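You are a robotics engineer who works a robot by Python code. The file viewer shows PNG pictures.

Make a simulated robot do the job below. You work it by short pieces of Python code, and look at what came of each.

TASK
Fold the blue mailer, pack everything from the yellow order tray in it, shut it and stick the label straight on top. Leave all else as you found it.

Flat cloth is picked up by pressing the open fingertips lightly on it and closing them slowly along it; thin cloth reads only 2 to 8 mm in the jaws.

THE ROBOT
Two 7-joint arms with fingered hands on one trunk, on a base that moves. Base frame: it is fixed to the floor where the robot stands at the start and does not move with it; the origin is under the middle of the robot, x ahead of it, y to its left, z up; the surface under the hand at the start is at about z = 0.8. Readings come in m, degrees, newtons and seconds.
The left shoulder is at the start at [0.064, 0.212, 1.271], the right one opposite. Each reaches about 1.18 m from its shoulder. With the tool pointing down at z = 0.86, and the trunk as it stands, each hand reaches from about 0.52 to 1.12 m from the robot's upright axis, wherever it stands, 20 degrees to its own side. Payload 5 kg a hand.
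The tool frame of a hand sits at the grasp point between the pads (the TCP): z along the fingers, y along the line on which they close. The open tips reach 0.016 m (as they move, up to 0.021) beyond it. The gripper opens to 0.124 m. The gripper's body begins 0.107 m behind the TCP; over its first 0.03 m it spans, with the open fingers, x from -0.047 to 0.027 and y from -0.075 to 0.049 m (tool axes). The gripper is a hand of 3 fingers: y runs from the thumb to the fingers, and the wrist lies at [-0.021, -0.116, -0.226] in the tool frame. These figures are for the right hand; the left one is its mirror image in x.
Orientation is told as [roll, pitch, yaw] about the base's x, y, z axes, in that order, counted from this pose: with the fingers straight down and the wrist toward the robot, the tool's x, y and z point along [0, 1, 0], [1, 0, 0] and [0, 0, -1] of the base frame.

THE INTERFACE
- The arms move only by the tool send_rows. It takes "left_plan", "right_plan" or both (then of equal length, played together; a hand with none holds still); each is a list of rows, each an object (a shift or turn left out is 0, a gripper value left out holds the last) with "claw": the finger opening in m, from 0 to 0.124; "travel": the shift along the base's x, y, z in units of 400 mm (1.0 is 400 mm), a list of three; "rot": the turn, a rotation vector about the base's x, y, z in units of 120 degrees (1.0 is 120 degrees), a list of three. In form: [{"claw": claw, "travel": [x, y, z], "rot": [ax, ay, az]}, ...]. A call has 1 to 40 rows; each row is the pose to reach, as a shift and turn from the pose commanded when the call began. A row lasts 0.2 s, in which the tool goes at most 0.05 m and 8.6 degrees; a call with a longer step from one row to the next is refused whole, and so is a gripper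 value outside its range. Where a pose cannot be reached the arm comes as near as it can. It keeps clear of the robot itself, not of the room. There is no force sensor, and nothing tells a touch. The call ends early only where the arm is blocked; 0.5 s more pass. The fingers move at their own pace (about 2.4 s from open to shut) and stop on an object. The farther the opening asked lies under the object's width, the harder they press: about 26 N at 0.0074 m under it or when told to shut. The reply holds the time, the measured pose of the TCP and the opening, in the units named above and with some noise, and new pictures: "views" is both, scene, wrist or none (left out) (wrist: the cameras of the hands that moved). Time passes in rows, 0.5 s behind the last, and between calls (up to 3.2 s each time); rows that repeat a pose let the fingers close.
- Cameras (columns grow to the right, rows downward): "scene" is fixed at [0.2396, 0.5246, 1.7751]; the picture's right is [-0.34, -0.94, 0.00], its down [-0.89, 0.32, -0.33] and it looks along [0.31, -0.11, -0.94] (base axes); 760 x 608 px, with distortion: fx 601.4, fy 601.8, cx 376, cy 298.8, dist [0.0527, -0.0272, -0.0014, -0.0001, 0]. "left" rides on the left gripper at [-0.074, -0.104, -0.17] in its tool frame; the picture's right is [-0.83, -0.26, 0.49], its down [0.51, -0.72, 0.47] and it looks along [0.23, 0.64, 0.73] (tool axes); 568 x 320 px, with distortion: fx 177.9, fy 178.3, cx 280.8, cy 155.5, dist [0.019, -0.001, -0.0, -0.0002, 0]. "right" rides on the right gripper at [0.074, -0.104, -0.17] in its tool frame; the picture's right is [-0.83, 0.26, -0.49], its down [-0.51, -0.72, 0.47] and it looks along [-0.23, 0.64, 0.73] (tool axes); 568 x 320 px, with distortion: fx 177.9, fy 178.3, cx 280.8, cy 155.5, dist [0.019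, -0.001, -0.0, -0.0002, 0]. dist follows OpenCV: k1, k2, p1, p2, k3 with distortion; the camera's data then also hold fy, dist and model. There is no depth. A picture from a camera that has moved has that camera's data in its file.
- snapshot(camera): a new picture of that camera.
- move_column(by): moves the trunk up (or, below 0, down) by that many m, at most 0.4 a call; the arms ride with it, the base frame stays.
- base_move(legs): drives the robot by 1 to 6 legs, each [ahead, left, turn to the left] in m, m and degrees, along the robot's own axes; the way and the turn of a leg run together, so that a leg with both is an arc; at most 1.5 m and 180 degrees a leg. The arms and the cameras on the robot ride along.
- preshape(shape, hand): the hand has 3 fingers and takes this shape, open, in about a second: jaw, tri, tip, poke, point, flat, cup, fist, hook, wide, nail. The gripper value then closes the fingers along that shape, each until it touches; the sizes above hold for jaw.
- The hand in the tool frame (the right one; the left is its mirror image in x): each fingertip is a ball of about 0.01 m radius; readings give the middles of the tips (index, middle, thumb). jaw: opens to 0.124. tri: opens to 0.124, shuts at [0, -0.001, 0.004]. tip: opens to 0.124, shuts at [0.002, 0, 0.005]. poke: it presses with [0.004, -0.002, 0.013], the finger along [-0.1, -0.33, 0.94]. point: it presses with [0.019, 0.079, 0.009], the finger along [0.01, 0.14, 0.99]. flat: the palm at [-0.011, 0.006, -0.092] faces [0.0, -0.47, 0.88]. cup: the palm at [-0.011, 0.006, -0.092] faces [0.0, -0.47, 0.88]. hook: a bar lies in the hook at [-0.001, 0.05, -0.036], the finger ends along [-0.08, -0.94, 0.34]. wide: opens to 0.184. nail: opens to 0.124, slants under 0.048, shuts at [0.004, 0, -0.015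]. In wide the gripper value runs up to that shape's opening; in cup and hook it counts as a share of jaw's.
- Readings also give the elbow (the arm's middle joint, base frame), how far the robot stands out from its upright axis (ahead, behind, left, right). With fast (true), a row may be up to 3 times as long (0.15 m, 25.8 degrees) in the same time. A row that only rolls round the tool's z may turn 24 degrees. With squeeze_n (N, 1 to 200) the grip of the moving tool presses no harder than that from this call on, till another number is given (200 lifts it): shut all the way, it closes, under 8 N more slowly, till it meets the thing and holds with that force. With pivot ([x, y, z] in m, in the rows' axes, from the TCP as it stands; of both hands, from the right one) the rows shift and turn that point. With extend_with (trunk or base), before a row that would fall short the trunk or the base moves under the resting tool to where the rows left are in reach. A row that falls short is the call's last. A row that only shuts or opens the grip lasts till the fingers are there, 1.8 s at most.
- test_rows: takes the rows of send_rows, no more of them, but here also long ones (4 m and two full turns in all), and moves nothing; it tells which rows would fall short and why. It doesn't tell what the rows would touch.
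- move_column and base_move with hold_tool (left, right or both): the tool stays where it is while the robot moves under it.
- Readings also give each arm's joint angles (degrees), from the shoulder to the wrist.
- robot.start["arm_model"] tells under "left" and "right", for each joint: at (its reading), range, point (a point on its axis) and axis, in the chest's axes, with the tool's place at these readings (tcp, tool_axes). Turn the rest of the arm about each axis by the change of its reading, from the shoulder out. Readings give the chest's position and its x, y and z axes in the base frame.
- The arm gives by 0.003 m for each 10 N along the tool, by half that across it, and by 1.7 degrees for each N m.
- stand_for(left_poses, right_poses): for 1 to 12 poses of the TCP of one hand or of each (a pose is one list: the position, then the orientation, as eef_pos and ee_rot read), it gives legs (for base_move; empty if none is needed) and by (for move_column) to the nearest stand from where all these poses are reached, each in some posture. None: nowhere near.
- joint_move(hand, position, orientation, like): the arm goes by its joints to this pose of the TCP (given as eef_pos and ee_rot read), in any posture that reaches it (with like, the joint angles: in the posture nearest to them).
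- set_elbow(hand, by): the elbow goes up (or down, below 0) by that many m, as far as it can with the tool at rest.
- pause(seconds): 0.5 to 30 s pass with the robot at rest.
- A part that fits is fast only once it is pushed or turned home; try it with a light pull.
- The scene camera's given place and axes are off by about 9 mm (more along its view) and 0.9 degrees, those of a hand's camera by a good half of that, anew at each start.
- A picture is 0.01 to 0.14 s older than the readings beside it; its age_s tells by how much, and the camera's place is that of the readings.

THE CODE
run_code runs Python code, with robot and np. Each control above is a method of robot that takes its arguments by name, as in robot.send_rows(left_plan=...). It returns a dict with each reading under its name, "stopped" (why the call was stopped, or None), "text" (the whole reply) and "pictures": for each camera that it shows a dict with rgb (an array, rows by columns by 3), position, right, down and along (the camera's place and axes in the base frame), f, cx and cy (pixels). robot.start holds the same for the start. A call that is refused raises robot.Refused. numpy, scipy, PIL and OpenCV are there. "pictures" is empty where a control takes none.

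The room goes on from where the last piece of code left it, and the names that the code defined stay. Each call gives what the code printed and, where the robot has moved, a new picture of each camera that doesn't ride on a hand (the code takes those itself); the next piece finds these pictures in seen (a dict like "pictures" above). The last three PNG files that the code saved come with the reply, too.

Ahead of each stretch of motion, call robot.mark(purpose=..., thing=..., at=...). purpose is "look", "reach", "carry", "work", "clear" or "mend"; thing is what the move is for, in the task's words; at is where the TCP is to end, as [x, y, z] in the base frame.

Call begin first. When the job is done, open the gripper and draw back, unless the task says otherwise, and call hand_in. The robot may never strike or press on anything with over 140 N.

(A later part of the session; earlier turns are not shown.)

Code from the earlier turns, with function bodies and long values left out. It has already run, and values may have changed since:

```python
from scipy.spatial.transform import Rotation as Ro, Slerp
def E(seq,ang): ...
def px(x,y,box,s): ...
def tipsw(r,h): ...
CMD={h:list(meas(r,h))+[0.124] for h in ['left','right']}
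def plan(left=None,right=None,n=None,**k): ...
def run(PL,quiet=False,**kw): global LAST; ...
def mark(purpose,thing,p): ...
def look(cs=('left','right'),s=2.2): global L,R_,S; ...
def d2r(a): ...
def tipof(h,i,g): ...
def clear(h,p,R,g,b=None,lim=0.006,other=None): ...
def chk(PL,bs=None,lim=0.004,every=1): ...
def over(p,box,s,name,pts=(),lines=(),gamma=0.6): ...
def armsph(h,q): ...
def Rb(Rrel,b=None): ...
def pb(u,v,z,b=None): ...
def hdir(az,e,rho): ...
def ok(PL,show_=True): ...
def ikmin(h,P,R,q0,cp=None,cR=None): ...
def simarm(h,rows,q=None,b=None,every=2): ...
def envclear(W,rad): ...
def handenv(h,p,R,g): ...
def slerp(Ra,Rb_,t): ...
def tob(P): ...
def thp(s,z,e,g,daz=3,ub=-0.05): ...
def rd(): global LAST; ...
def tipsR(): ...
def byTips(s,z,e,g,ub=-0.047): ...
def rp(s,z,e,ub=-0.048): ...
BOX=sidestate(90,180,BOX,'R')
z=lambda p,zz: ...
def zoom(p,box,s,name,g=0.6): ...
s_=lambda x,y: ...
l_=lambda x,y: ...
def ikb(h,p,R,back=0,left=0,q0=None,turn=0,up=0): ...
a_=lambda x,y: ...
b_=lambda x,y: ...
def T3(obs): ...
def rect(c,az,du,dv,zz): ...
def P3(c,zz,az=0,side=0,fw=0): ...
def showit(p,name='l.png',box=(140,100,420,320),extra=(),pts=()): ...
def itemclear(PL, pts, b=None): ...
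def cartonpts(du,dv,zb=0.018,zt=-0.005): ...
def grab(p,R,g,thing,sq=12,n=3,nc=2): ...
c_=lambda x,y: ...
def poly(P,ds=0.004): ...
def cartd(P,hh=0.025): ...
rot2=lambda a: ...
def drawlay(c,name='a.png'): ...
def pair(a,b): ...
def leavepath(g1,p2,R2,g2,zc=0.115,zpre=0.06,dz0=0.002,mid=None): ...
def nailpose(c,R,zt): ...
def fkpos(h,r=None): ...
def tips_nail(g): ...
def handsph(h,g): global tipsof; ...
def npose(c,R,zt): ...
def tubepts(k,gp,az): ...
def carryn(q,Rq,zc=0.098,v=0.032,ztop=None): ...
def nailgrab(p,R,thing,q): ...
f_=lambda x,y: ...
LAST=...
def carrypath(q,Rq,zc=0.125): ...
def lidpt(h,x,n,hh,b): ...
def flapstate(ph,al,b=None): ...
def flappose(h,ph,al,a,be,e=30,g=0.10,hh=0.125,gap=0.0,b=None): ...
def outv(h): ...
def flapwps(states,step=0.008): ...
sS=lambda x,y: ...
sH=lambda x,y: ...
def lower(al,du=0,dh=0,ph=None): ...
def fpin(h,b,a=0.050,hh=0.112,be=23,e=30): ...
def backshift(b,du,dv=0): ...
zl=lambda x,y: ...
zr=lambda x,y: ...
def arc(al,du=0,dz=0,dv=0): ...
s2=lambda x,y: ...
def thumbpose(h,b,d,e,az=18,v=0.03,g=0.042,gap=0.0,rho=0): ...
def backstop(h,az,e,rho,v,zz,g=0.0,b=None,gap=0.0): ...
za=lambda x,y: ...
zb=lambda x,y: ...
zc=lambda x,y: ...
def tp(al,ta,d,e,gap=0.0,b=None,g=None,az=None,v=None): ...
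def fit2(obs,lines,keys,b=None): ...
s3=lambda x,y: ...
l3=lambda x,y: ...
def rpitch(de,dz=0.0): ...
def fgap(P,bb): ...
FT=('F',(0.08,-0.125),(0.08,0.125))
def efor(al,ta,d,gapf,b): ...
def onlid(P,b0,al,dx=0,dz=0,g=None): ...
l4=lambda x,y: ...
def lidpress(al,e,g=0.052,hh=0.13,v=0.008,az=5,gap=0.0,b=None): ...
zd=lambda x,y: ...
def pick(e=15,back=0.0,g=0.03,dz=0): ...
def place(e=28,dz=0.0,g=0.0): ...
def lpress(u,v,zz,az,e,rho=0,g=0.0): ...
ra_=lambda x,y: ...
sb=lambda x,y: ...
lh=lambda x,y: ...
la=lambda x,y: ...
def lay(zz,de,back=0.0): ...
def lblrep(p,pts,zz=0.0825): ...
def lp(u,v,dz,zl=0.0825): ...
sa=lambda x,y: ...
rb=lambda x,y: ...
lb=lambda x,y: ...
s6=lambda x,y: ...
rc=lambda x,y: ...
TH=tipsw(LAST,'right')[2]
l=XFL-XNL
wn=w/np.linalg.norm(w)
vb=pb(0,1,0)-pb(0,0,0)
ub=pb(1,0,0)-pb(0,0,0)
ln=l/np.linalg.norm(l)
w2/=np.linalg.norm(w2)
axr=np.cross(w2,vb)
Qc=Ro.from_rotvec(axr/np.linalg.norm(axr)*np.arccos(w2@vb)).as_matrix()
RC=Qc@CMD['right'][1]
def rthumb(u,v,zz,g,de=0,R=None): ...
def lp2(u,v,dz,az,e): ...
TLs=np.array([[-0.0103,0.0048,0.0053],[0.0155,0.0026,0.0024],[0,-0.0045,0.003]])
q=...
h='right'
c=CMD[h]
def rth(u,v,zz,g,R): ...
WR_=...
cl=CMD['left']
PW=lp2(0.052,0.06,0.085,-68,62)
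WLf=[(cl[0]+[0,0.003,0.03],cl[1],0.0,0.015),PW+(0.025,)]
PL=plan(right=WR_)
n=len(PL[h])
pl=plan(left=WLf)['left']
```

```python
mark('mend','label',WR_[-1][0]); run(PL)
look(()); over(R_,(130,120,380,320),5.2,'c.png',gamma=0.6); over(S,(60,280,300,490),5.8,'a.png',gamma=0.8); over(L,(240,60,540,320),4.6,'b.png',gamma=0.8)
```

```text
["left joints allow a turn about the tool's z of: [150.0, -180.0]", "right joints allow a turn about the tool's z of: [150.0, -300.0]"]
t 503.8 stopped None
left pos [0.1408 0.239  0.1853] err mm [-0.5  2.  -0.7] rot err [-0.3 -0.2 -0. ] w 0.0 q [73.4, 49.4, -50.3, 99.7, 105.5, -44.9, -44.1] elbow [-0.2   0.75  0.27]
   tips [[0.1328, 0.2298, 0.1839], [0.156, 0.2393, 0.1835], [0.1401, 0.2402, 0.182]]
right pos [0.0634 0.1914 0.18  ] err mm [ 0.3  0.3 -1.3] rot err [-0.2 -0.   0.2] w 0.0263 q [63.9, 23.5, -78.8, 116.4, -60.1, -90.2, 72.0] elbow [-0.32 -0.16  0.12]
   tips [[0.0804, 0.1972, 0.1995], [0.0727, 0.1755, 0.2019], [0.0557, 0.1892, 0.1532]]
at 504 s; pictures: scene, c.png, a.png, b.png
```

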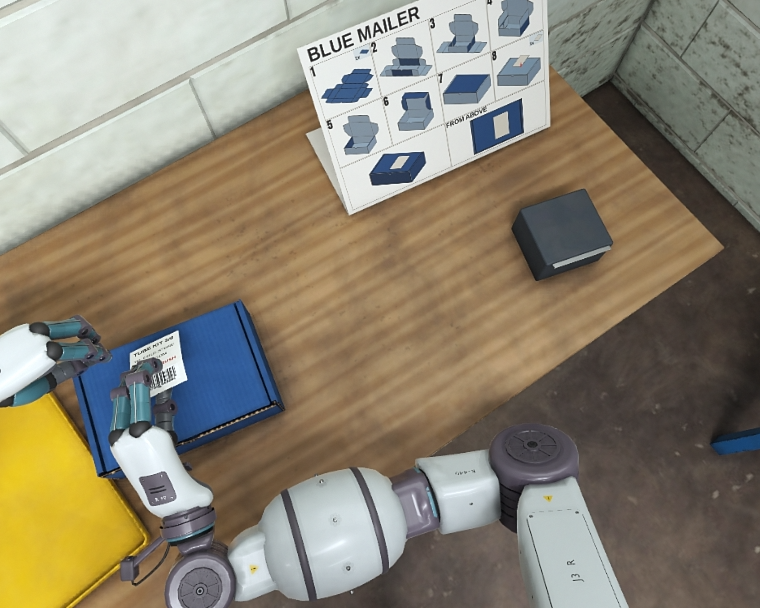

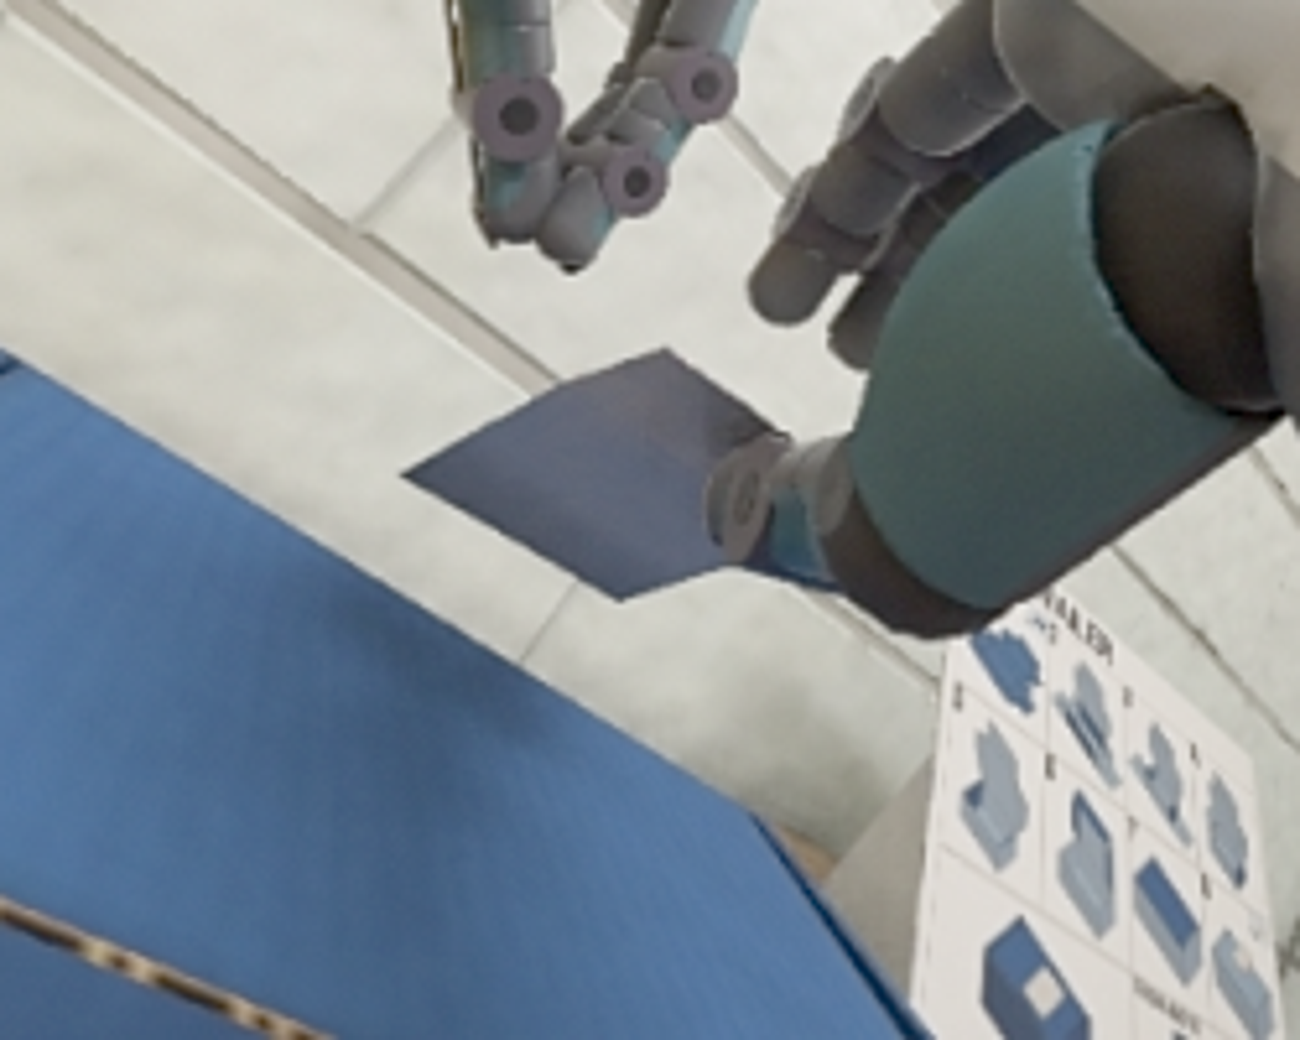

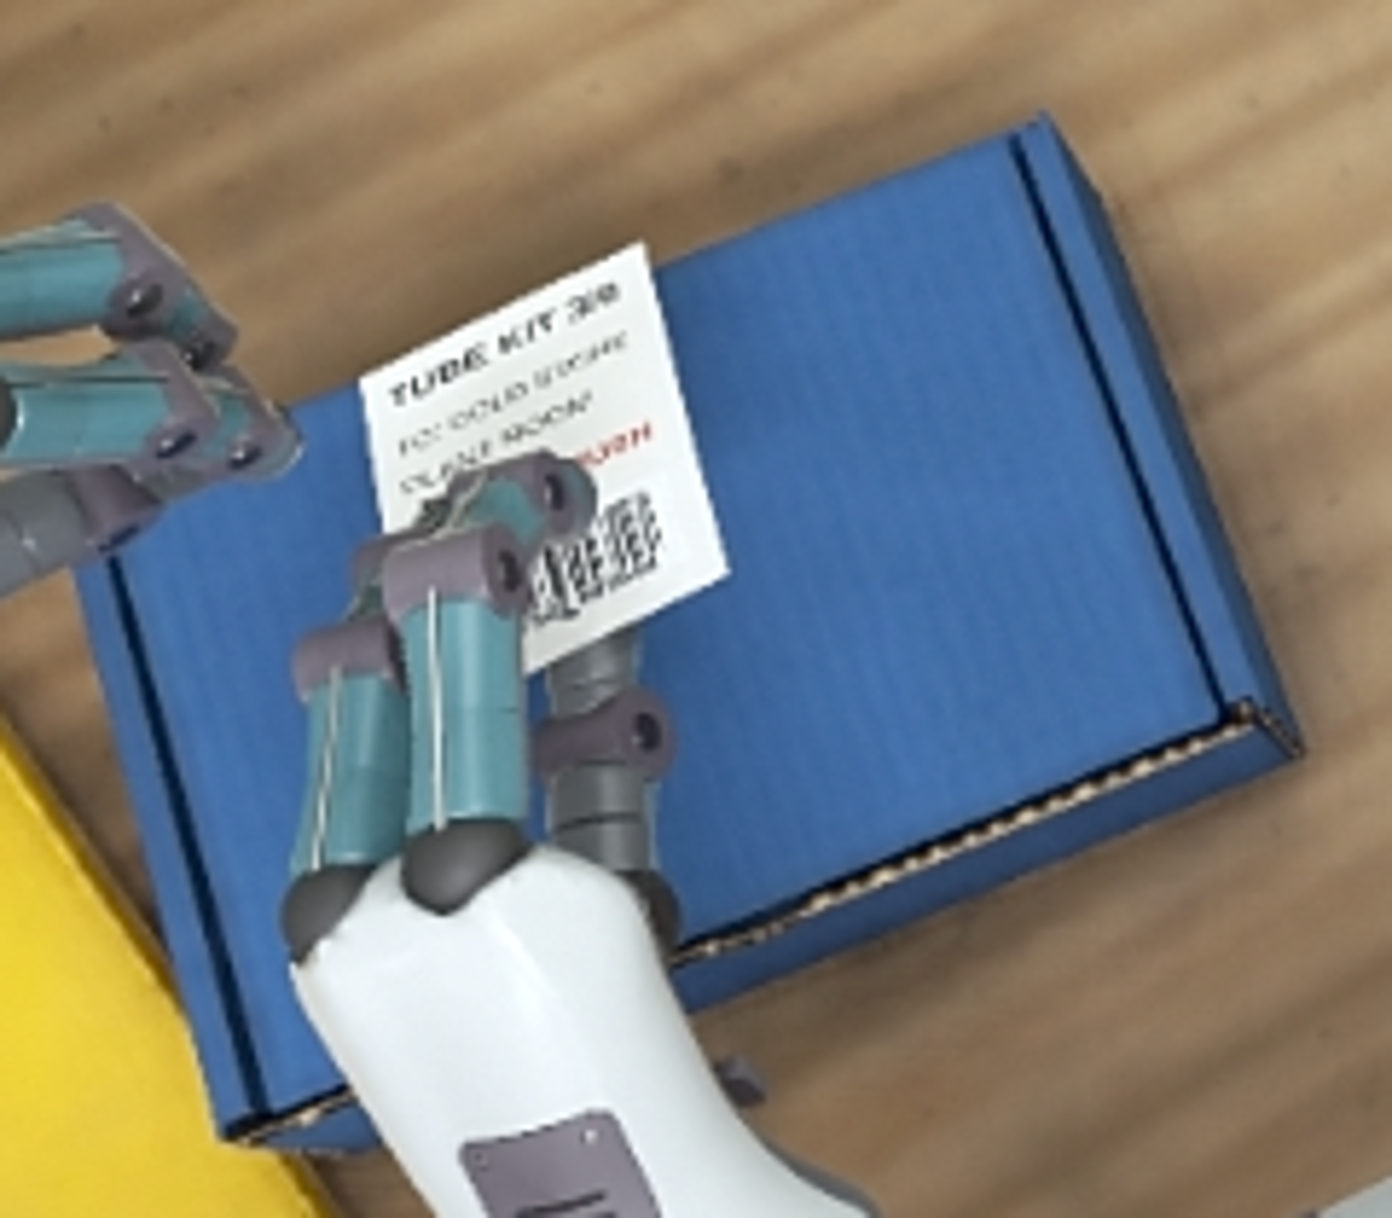

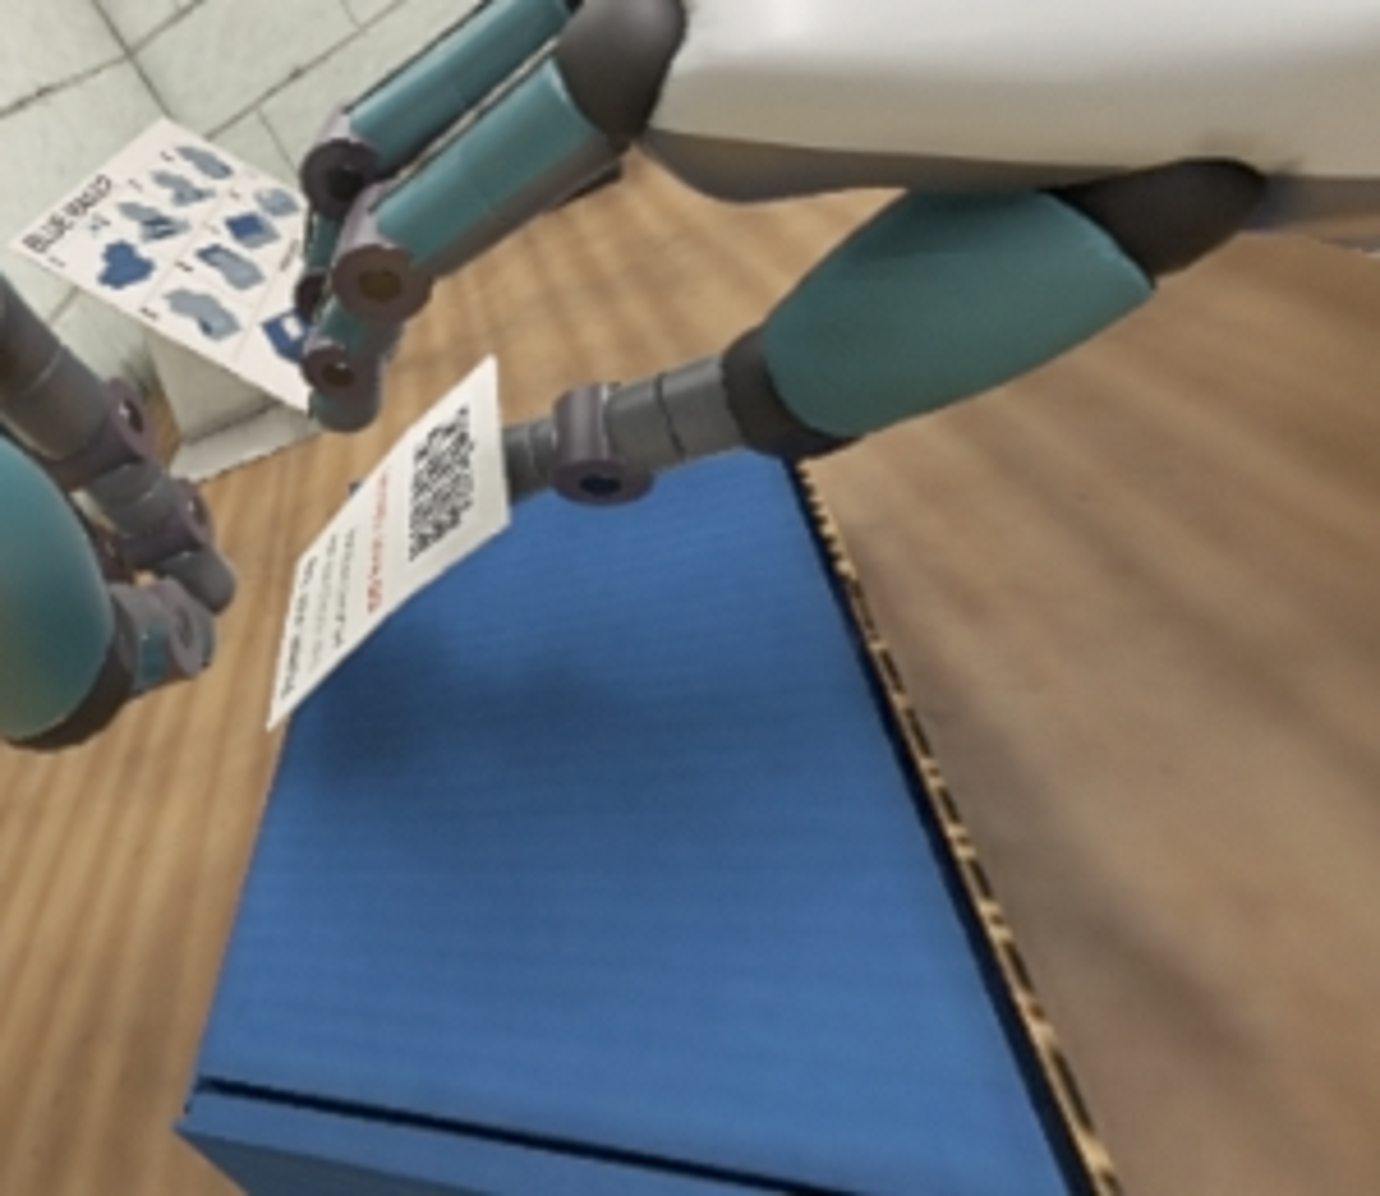

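```python
sa=lambda x,y:px(x,y,(60,280,300,490),5.8); rb=lambda x,y:px(x,y,(130,120,380,320),5.2); lb=lambda x,y:px(x,y,(240,60,540,320),4.6)
for nm_,o in [('FL',[(S,sa(360,380)),(R_,rb(400,474)),(L,lb(268,730))]),('FR',[(S,sa(642,240)),(R_,rb(620,603)),(L,lb(297,565))]),('NL',[(R_,rb(666,347)),(L,lb(510,522))]),('NR',[(S,sa(730,572)),(L,lb(493,354))])]:
    X,res=T3(o); print(nm_,tob(X).round(4),res); globals()['X'+nm_]=X
TH=tipsw(LAST,'right')[2]; print('thumb',tob(TH).round(4))
def rep():
    for nm_,a,c in [('far',XFL,XFR),('near',XNL,XNR)]:
        wb=tob(a)-tob(c); print(nm_,'len',np.linalg.norm(wb).round(4),'yaw',np.degrees(np.arctan2(-wb[0],wb[1])).round(1),'roll',np.degrees(np.arcsin(wb[2]/np.linalg.norm(wb))).round(1))
    for nm_,a,c in [('left',XFL,XNL),('right',XFR,XNR)]:
        q=tob(a)-tob(c); print(nm_,'len',np.linalg.norm(q).round(4),'az',np.degrees(np.arctan2(q[1],q[0])).round(1),'droop',np.degrees(np.arcsin(-q[2]/np.linalg.norm(q))).round(1))
rep()
obs=[(S,('oR',0.081,0.087),sa(1045,111)),(S,('oR',0.081,-0.087),sa(1253,700)),(S,('lid',0.171,-0.122),sa(1218,715)),(S,('lid',0.171,0.122),sa(270,1110)),(S,('oL',0.081,0.087),sa(222,1137)),(S,('lid',0,-0.122),sa(1008,138)),(L,('oL',0.081,-0.087),lb(175,1128)),(L,('oR',0.081,0.087),lb(353,483))]
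b=fit2(obs,[(L,*FT,lb(1040,1040)),(L,*FT,lb(845,570))],['u','v','yaw','lid'],BOX)
```

```text
FL [0.072  0.0417 0.1138] [[3.2, 0.7], [-0.2, -2.1], [-1.1, 1.1]]
FR [ 0.0771 -0.0348  0.1173] [[3.5, 1.2], [-0.9, -2.5], [-0.7, 0.5]]
NL [-0.0323  0.039   0.1673] [[-0.3, 0.0], [-0.0, -0.2]]
NR [-0.0283 -0.0363  0.1719] [[-0.0, 0.0], [-0.0, -0.0]]
thumb [-0.026  -0.0009  0.1532]
far len 0.0768 yaw 3.8 roll -2.6
near len 0.0756 yaw 3.0 roll -3.5
left len 0.1172 az 1.5 droop 27.2
right len 0.1187 az 0.8 droop 27.4
{'u': 0.0825, 'v': 0.1861, 'yaw': -11.3, 'lid': 91.1} res [1.5 1.9 0.5 1.4 0.4 1.4 2.6 1.5 0.6 0.9]
at 504 s; pictures: none, as the robot has not moved
```

```python
BOX.update(b); look(()); P4=[XFL,XFR,XNL,XNR]
over(R_,(130,120,380,320),5.2,'c.png',gamma=0.6,pts=P4); over(S,(60,280,300,490),5.8,'a.png',gamma=0.8,pts=P4); over(L,(240,60,540,320),4.6,'b.png',gamma=0.8,pts=P4)
```

```text
at 505 s; pictures: c.png, a.png, b.png
```

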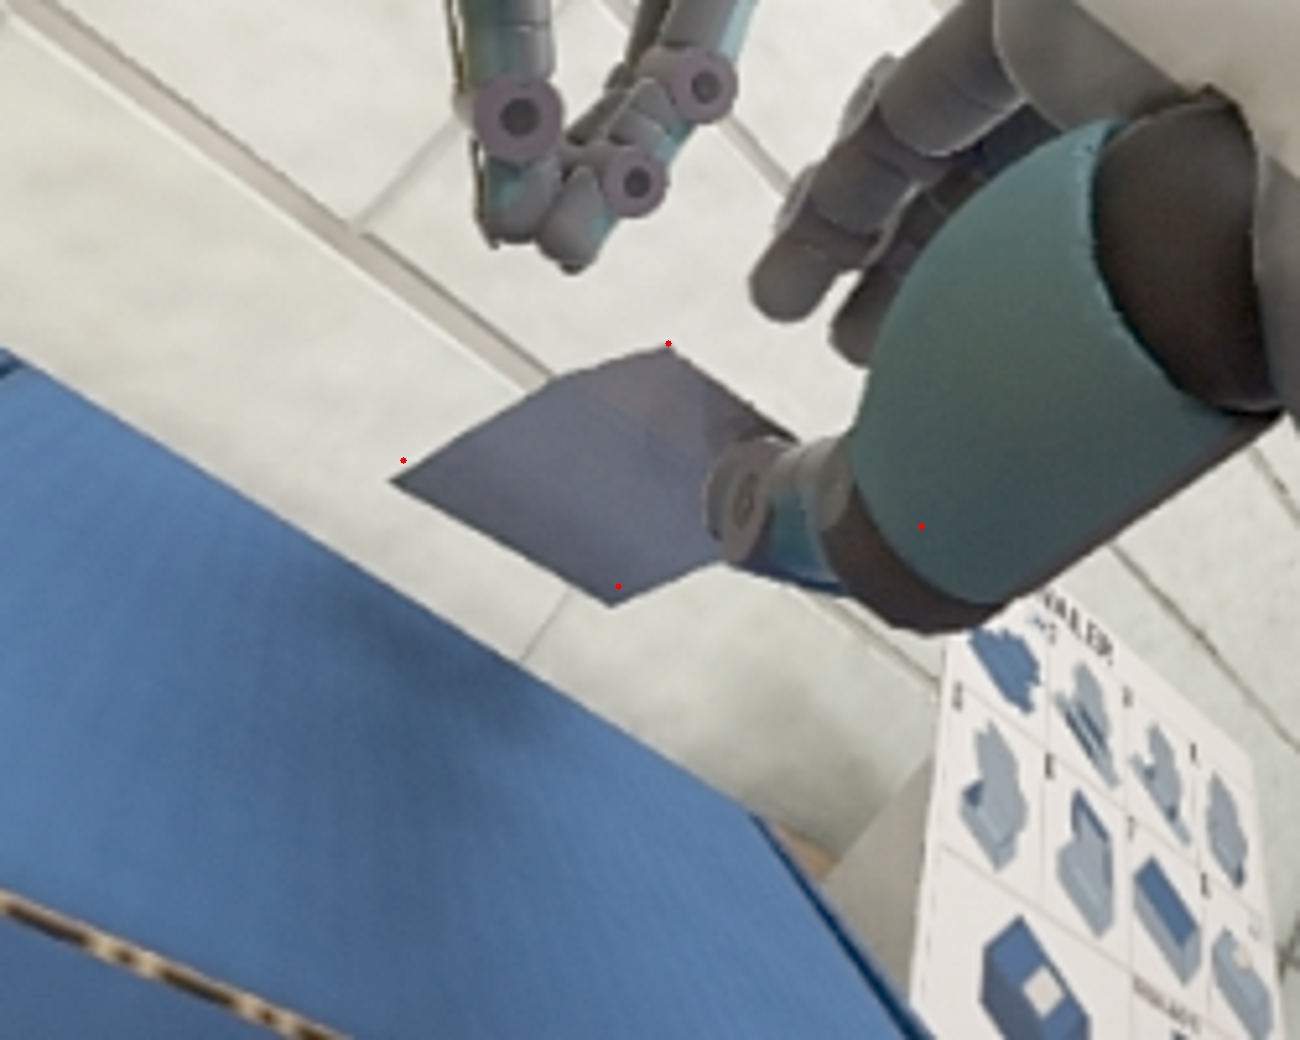

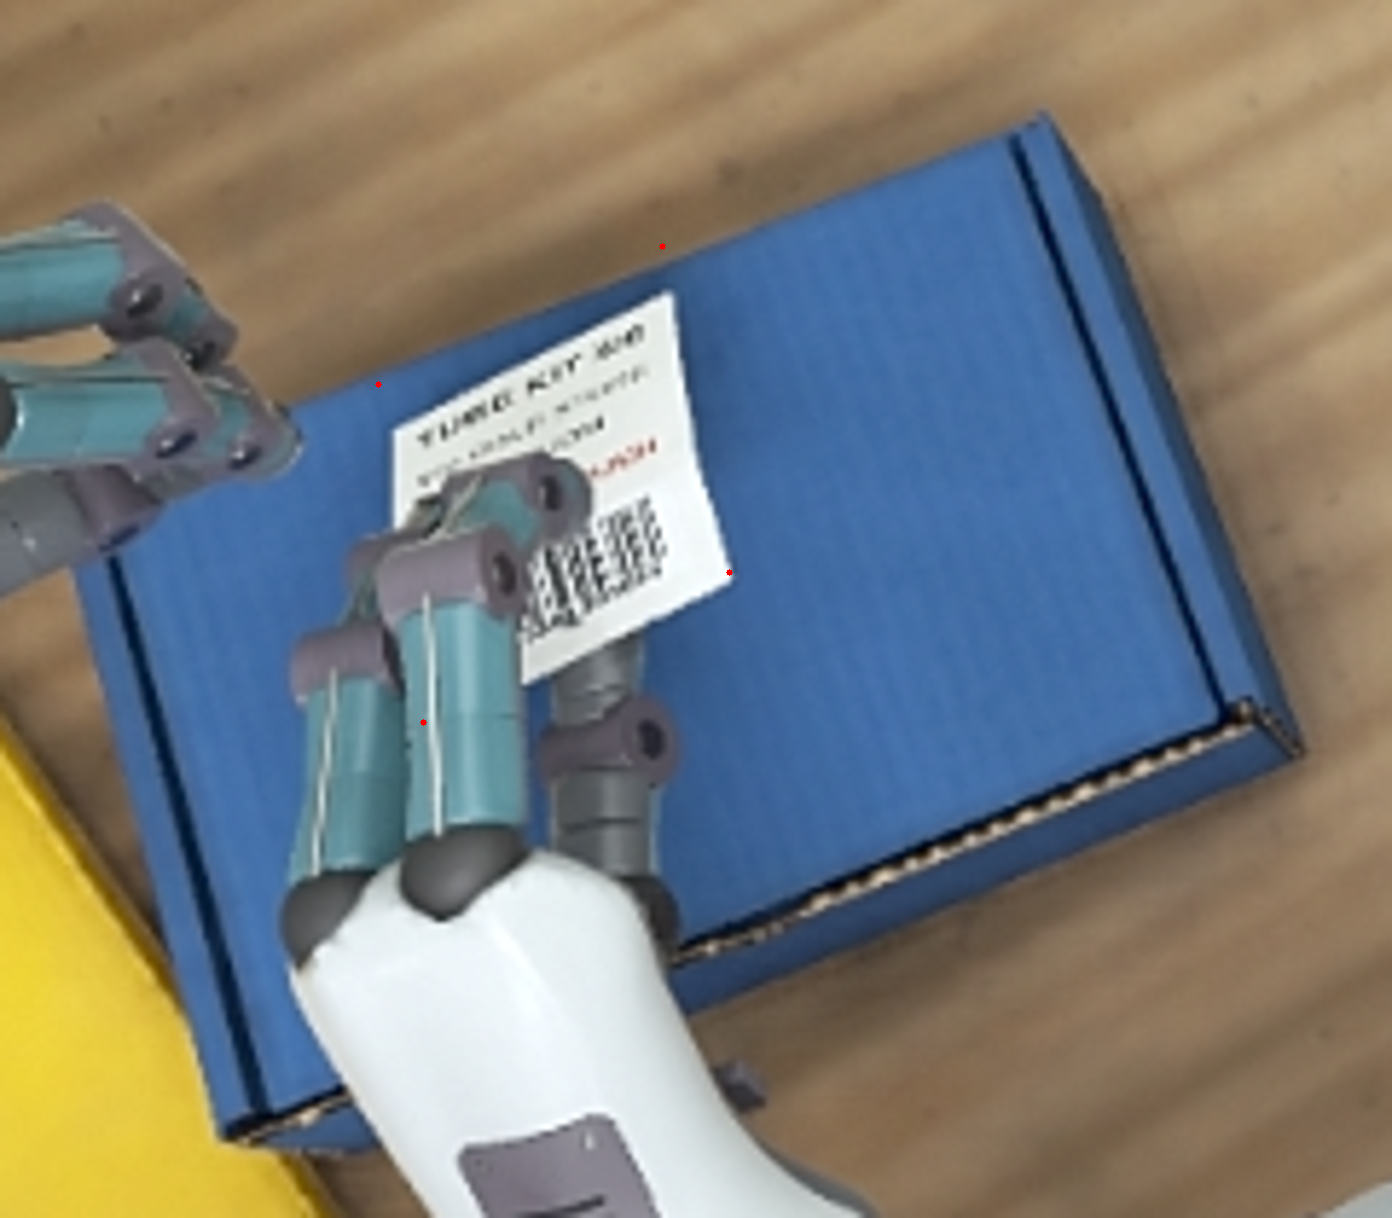

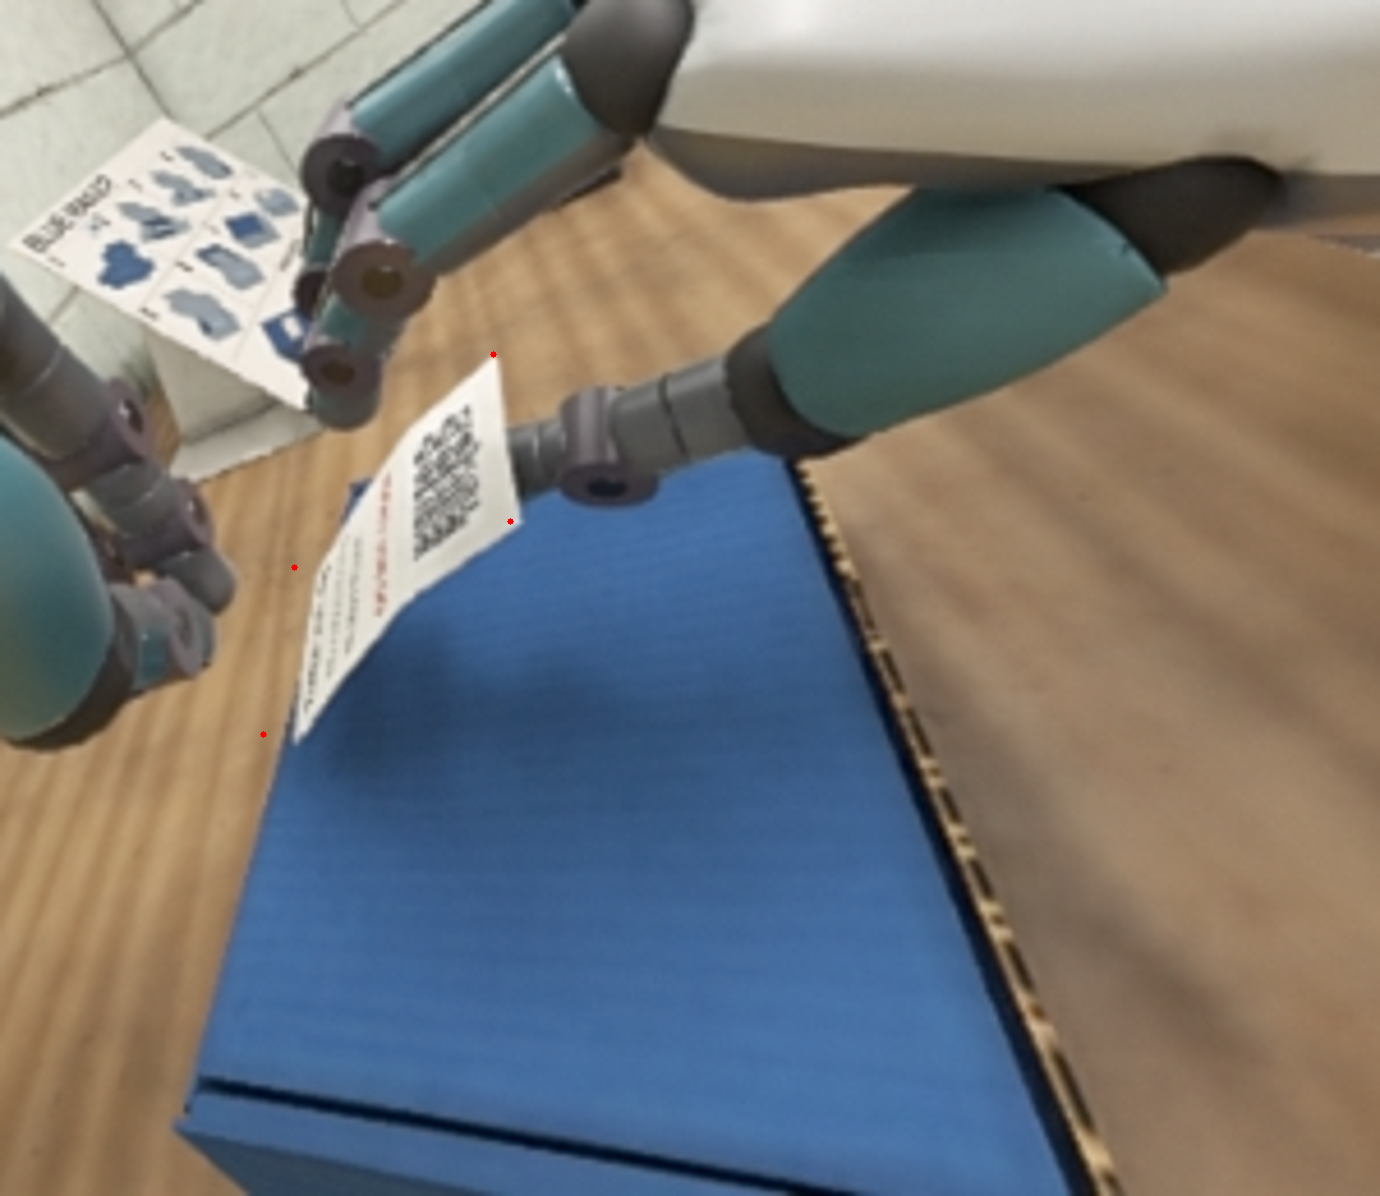

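```python
for nm_,o in [('FL',[(S,sa(392,431)),(R_,rb(388,481)),(L,lb(295,745))]),('FR',[(S,sa(672,291)),(R_,rb(611,607)),(L,lb(315,577))]),('NL',[(R_,rb(667,345)),(L,lb(523,524))]),('NR',[(S,sa(731,574)),(L,lb(496,356))])]:
    X,res=T3(o); print(nm_,tob(X).round(4),res); globals()['X'+nm_]=X
rep()
```

```text
FL [0.0598 0.0434 0.1092] [[-0.3, -0.3], [0.1, -0.1], [0.5, 0.0]]
FR [ 0.0676 -0.0321  0.1125] [[-0.7, -0.7], [-0.1, 0.1], [0.7, -0.2]]
NL [-0.0363  0.0386  0.1665] [[-0.1, 0.0], [0.0, -0.0]]
NR [-0.0291 -0.0376  0.171 ] [[0.0, 0.1], [-0.1, 0.0]]
far len 0.076 yaw 5.9 roll -2.5
near len 0.0767 yaw 5.4 roll -3.4
left len 0.112 az 2.8 droop 30.8
right len 0.1131 az 3.3 droop 31.1
at 505 s; pictures: none, as the robot has not moved
```

```python
look(()); P4=[XFL,XFR,XNL,XNR]
over(S,(60,280,300,490),5.8,'a.png',gamma=0.8,pts=P4); over(R_,(130,120,380,320),5.2,'c.png',gamma=0.6,pts=P4)
```

```text
at 505 s; pictures: a.png, c.png
```

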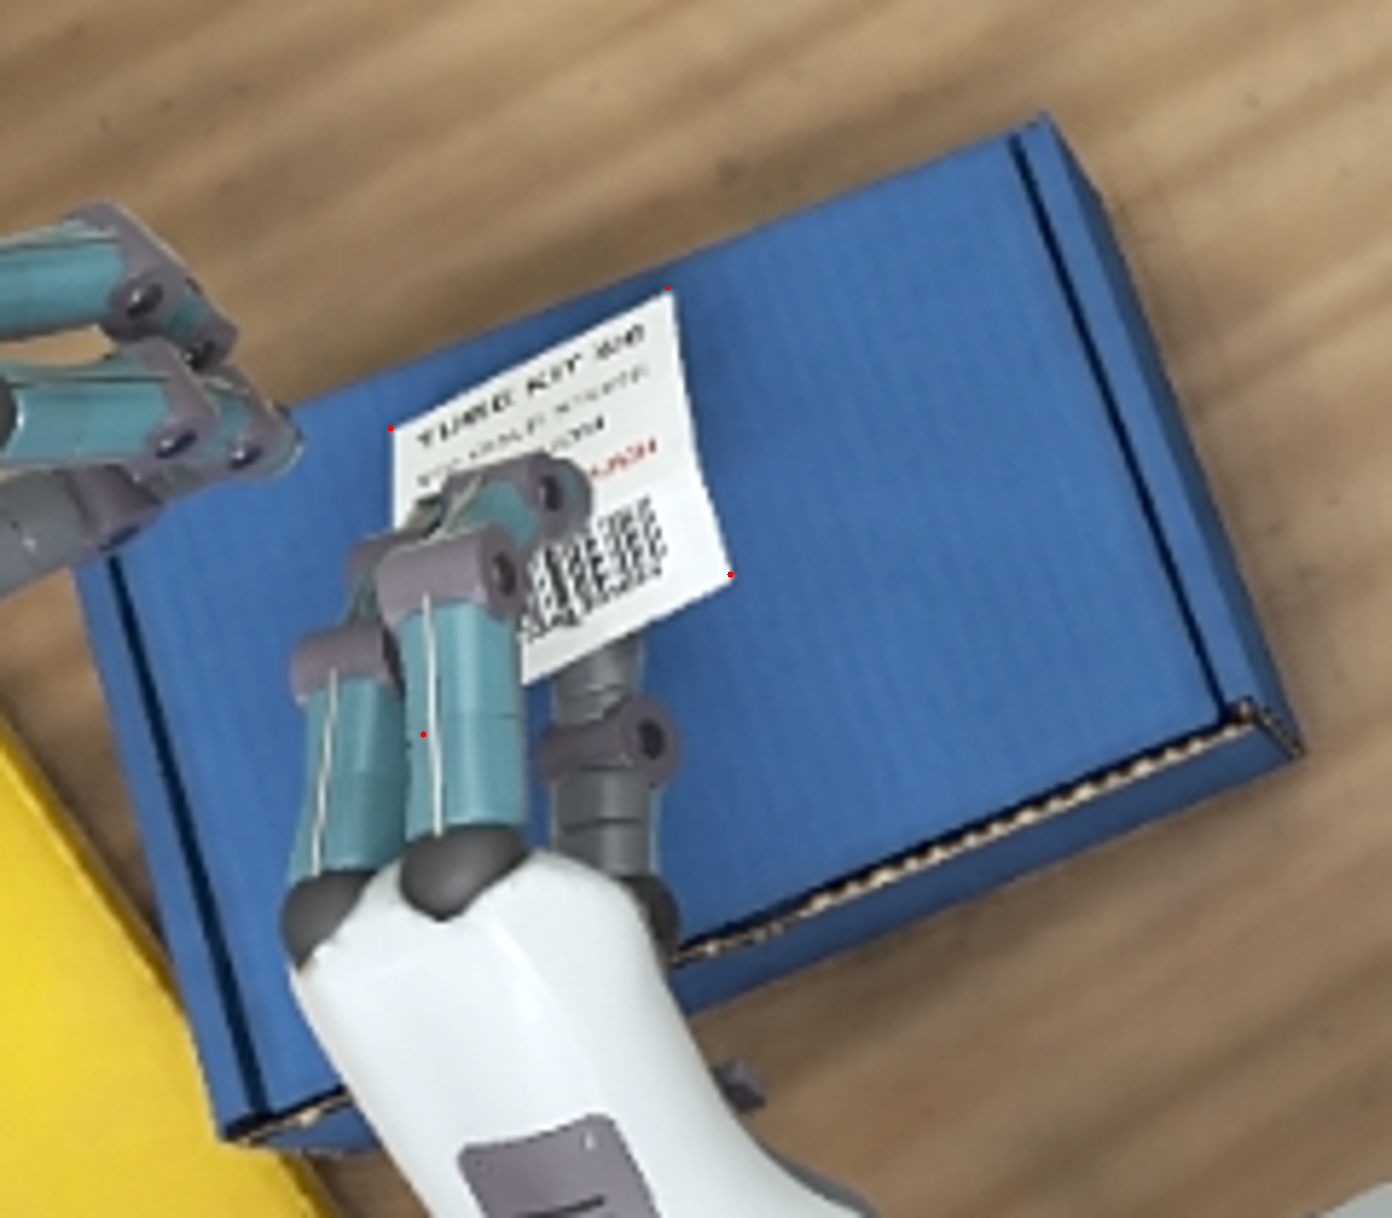

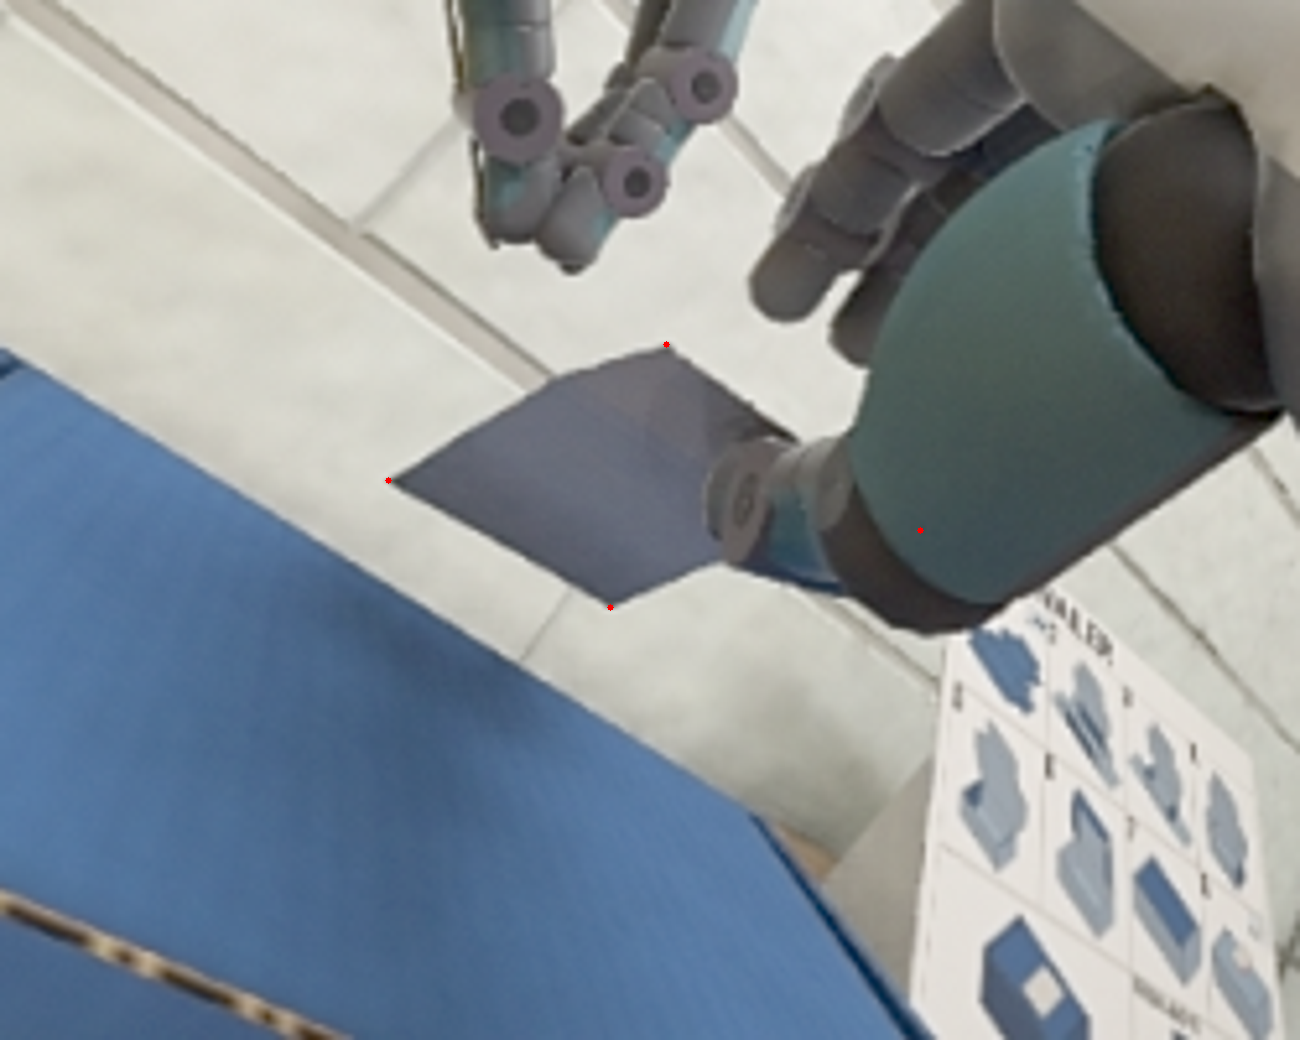

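```python
c=CMD[h]; Qd=Ro.from_rotvec(ub*d2r(3)).as_matrix()@E('z',-5.3); RD=Qd@c[1]; thT=(TH-c[0])@c[1]; print(thT)
def rt(u,v,zz,R,g=0.03): return pb(u,v,zz)-R@(thT+tipof('right',2,g)-tipof('right',2,0.03)),R,g
print([(tob(TH+Qd@(X-TH))-tob(TH)).round(4) for X in P4])
W=[rt(-0.029,-0.001,0.143,RD)+(0.005,),rt(-0.032,-0.001,0.132,RD)+(0.005,)]
PL=plan(right=W,wmax=2.5); print(len(PL[h]),ok(PL)); chk(PL,lim=0.01)
mark('mend','label',W[-1][0]); run(PL)
```

```text
[-0.00011729 -0.02856319  0.00556005]
[array([ 0.0905,  0.0397, -0.0421]), array([ 0.0913, -0.0363, -0.0428]), array([-0.0056,  0.0408,  0.0154]), array([-0.0054, -0.0359,  0.0159])]
every row is in reach
5 True
["right joints allow a turn about the tool's z of: [140.0, -300.0]"]
t 506.5 stopped None
left pos [0.1407 0.2387 0.1853] err mm [-0.6  1.8 -0.7] rot err [-0.3 -0.2 -0. ] w 0.0 q [73.3, 49.4, -50.4, 99.6, 105.5, -44.9, -44.1] elbow [-0.2   0.75  0.27]
   tips [[0.1328, 0.2295, 0.1839], [0.1559, 0.239, 0.1835], [0.1401, 0.2399, 0.182]]
right pos [0.0584 0.1917 0.1607] err mm [0.3 0.5 0.5] rot err [-0.6  0.1 -0.2] w 0.0277 q [61.6, 20.4, -78.5, 113.0, -63.1, -95.2, 73.5] elbow [-0.33 -0.14  0.11]
   tips [[0.0757, 0.195, 0.1805], [0.0664, 0.1736, 0.1829], [0.0503, 0.191, 0.1358]]
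at 506 s; pictures: scene
```

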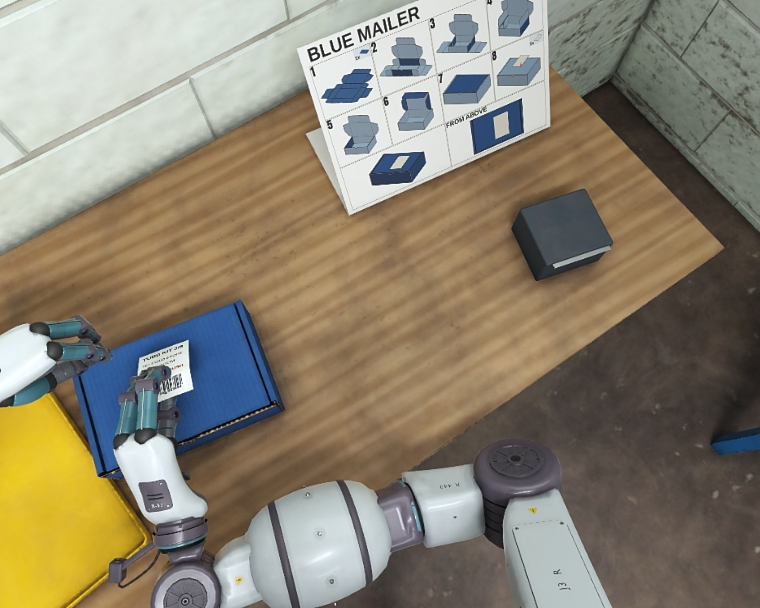

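```python
look(()); TH2=tipsw(LAST,'right')[2]; P4n=[TH2+Qd@(X-TH) for X in P4]
over(R_,(130,120,380,320),5.2,'c.png',gamma=0.6,pts=P4n); over(S,(60,280,300,490),5.8,'a.png',gamma=0.8,pts=P4n); over(L,(240,60,540,320),4.6,'b.png',gamma=0.8,pts=P4n)
```

```text
at 507 s; pictures: c.png, a.png, b.png
```

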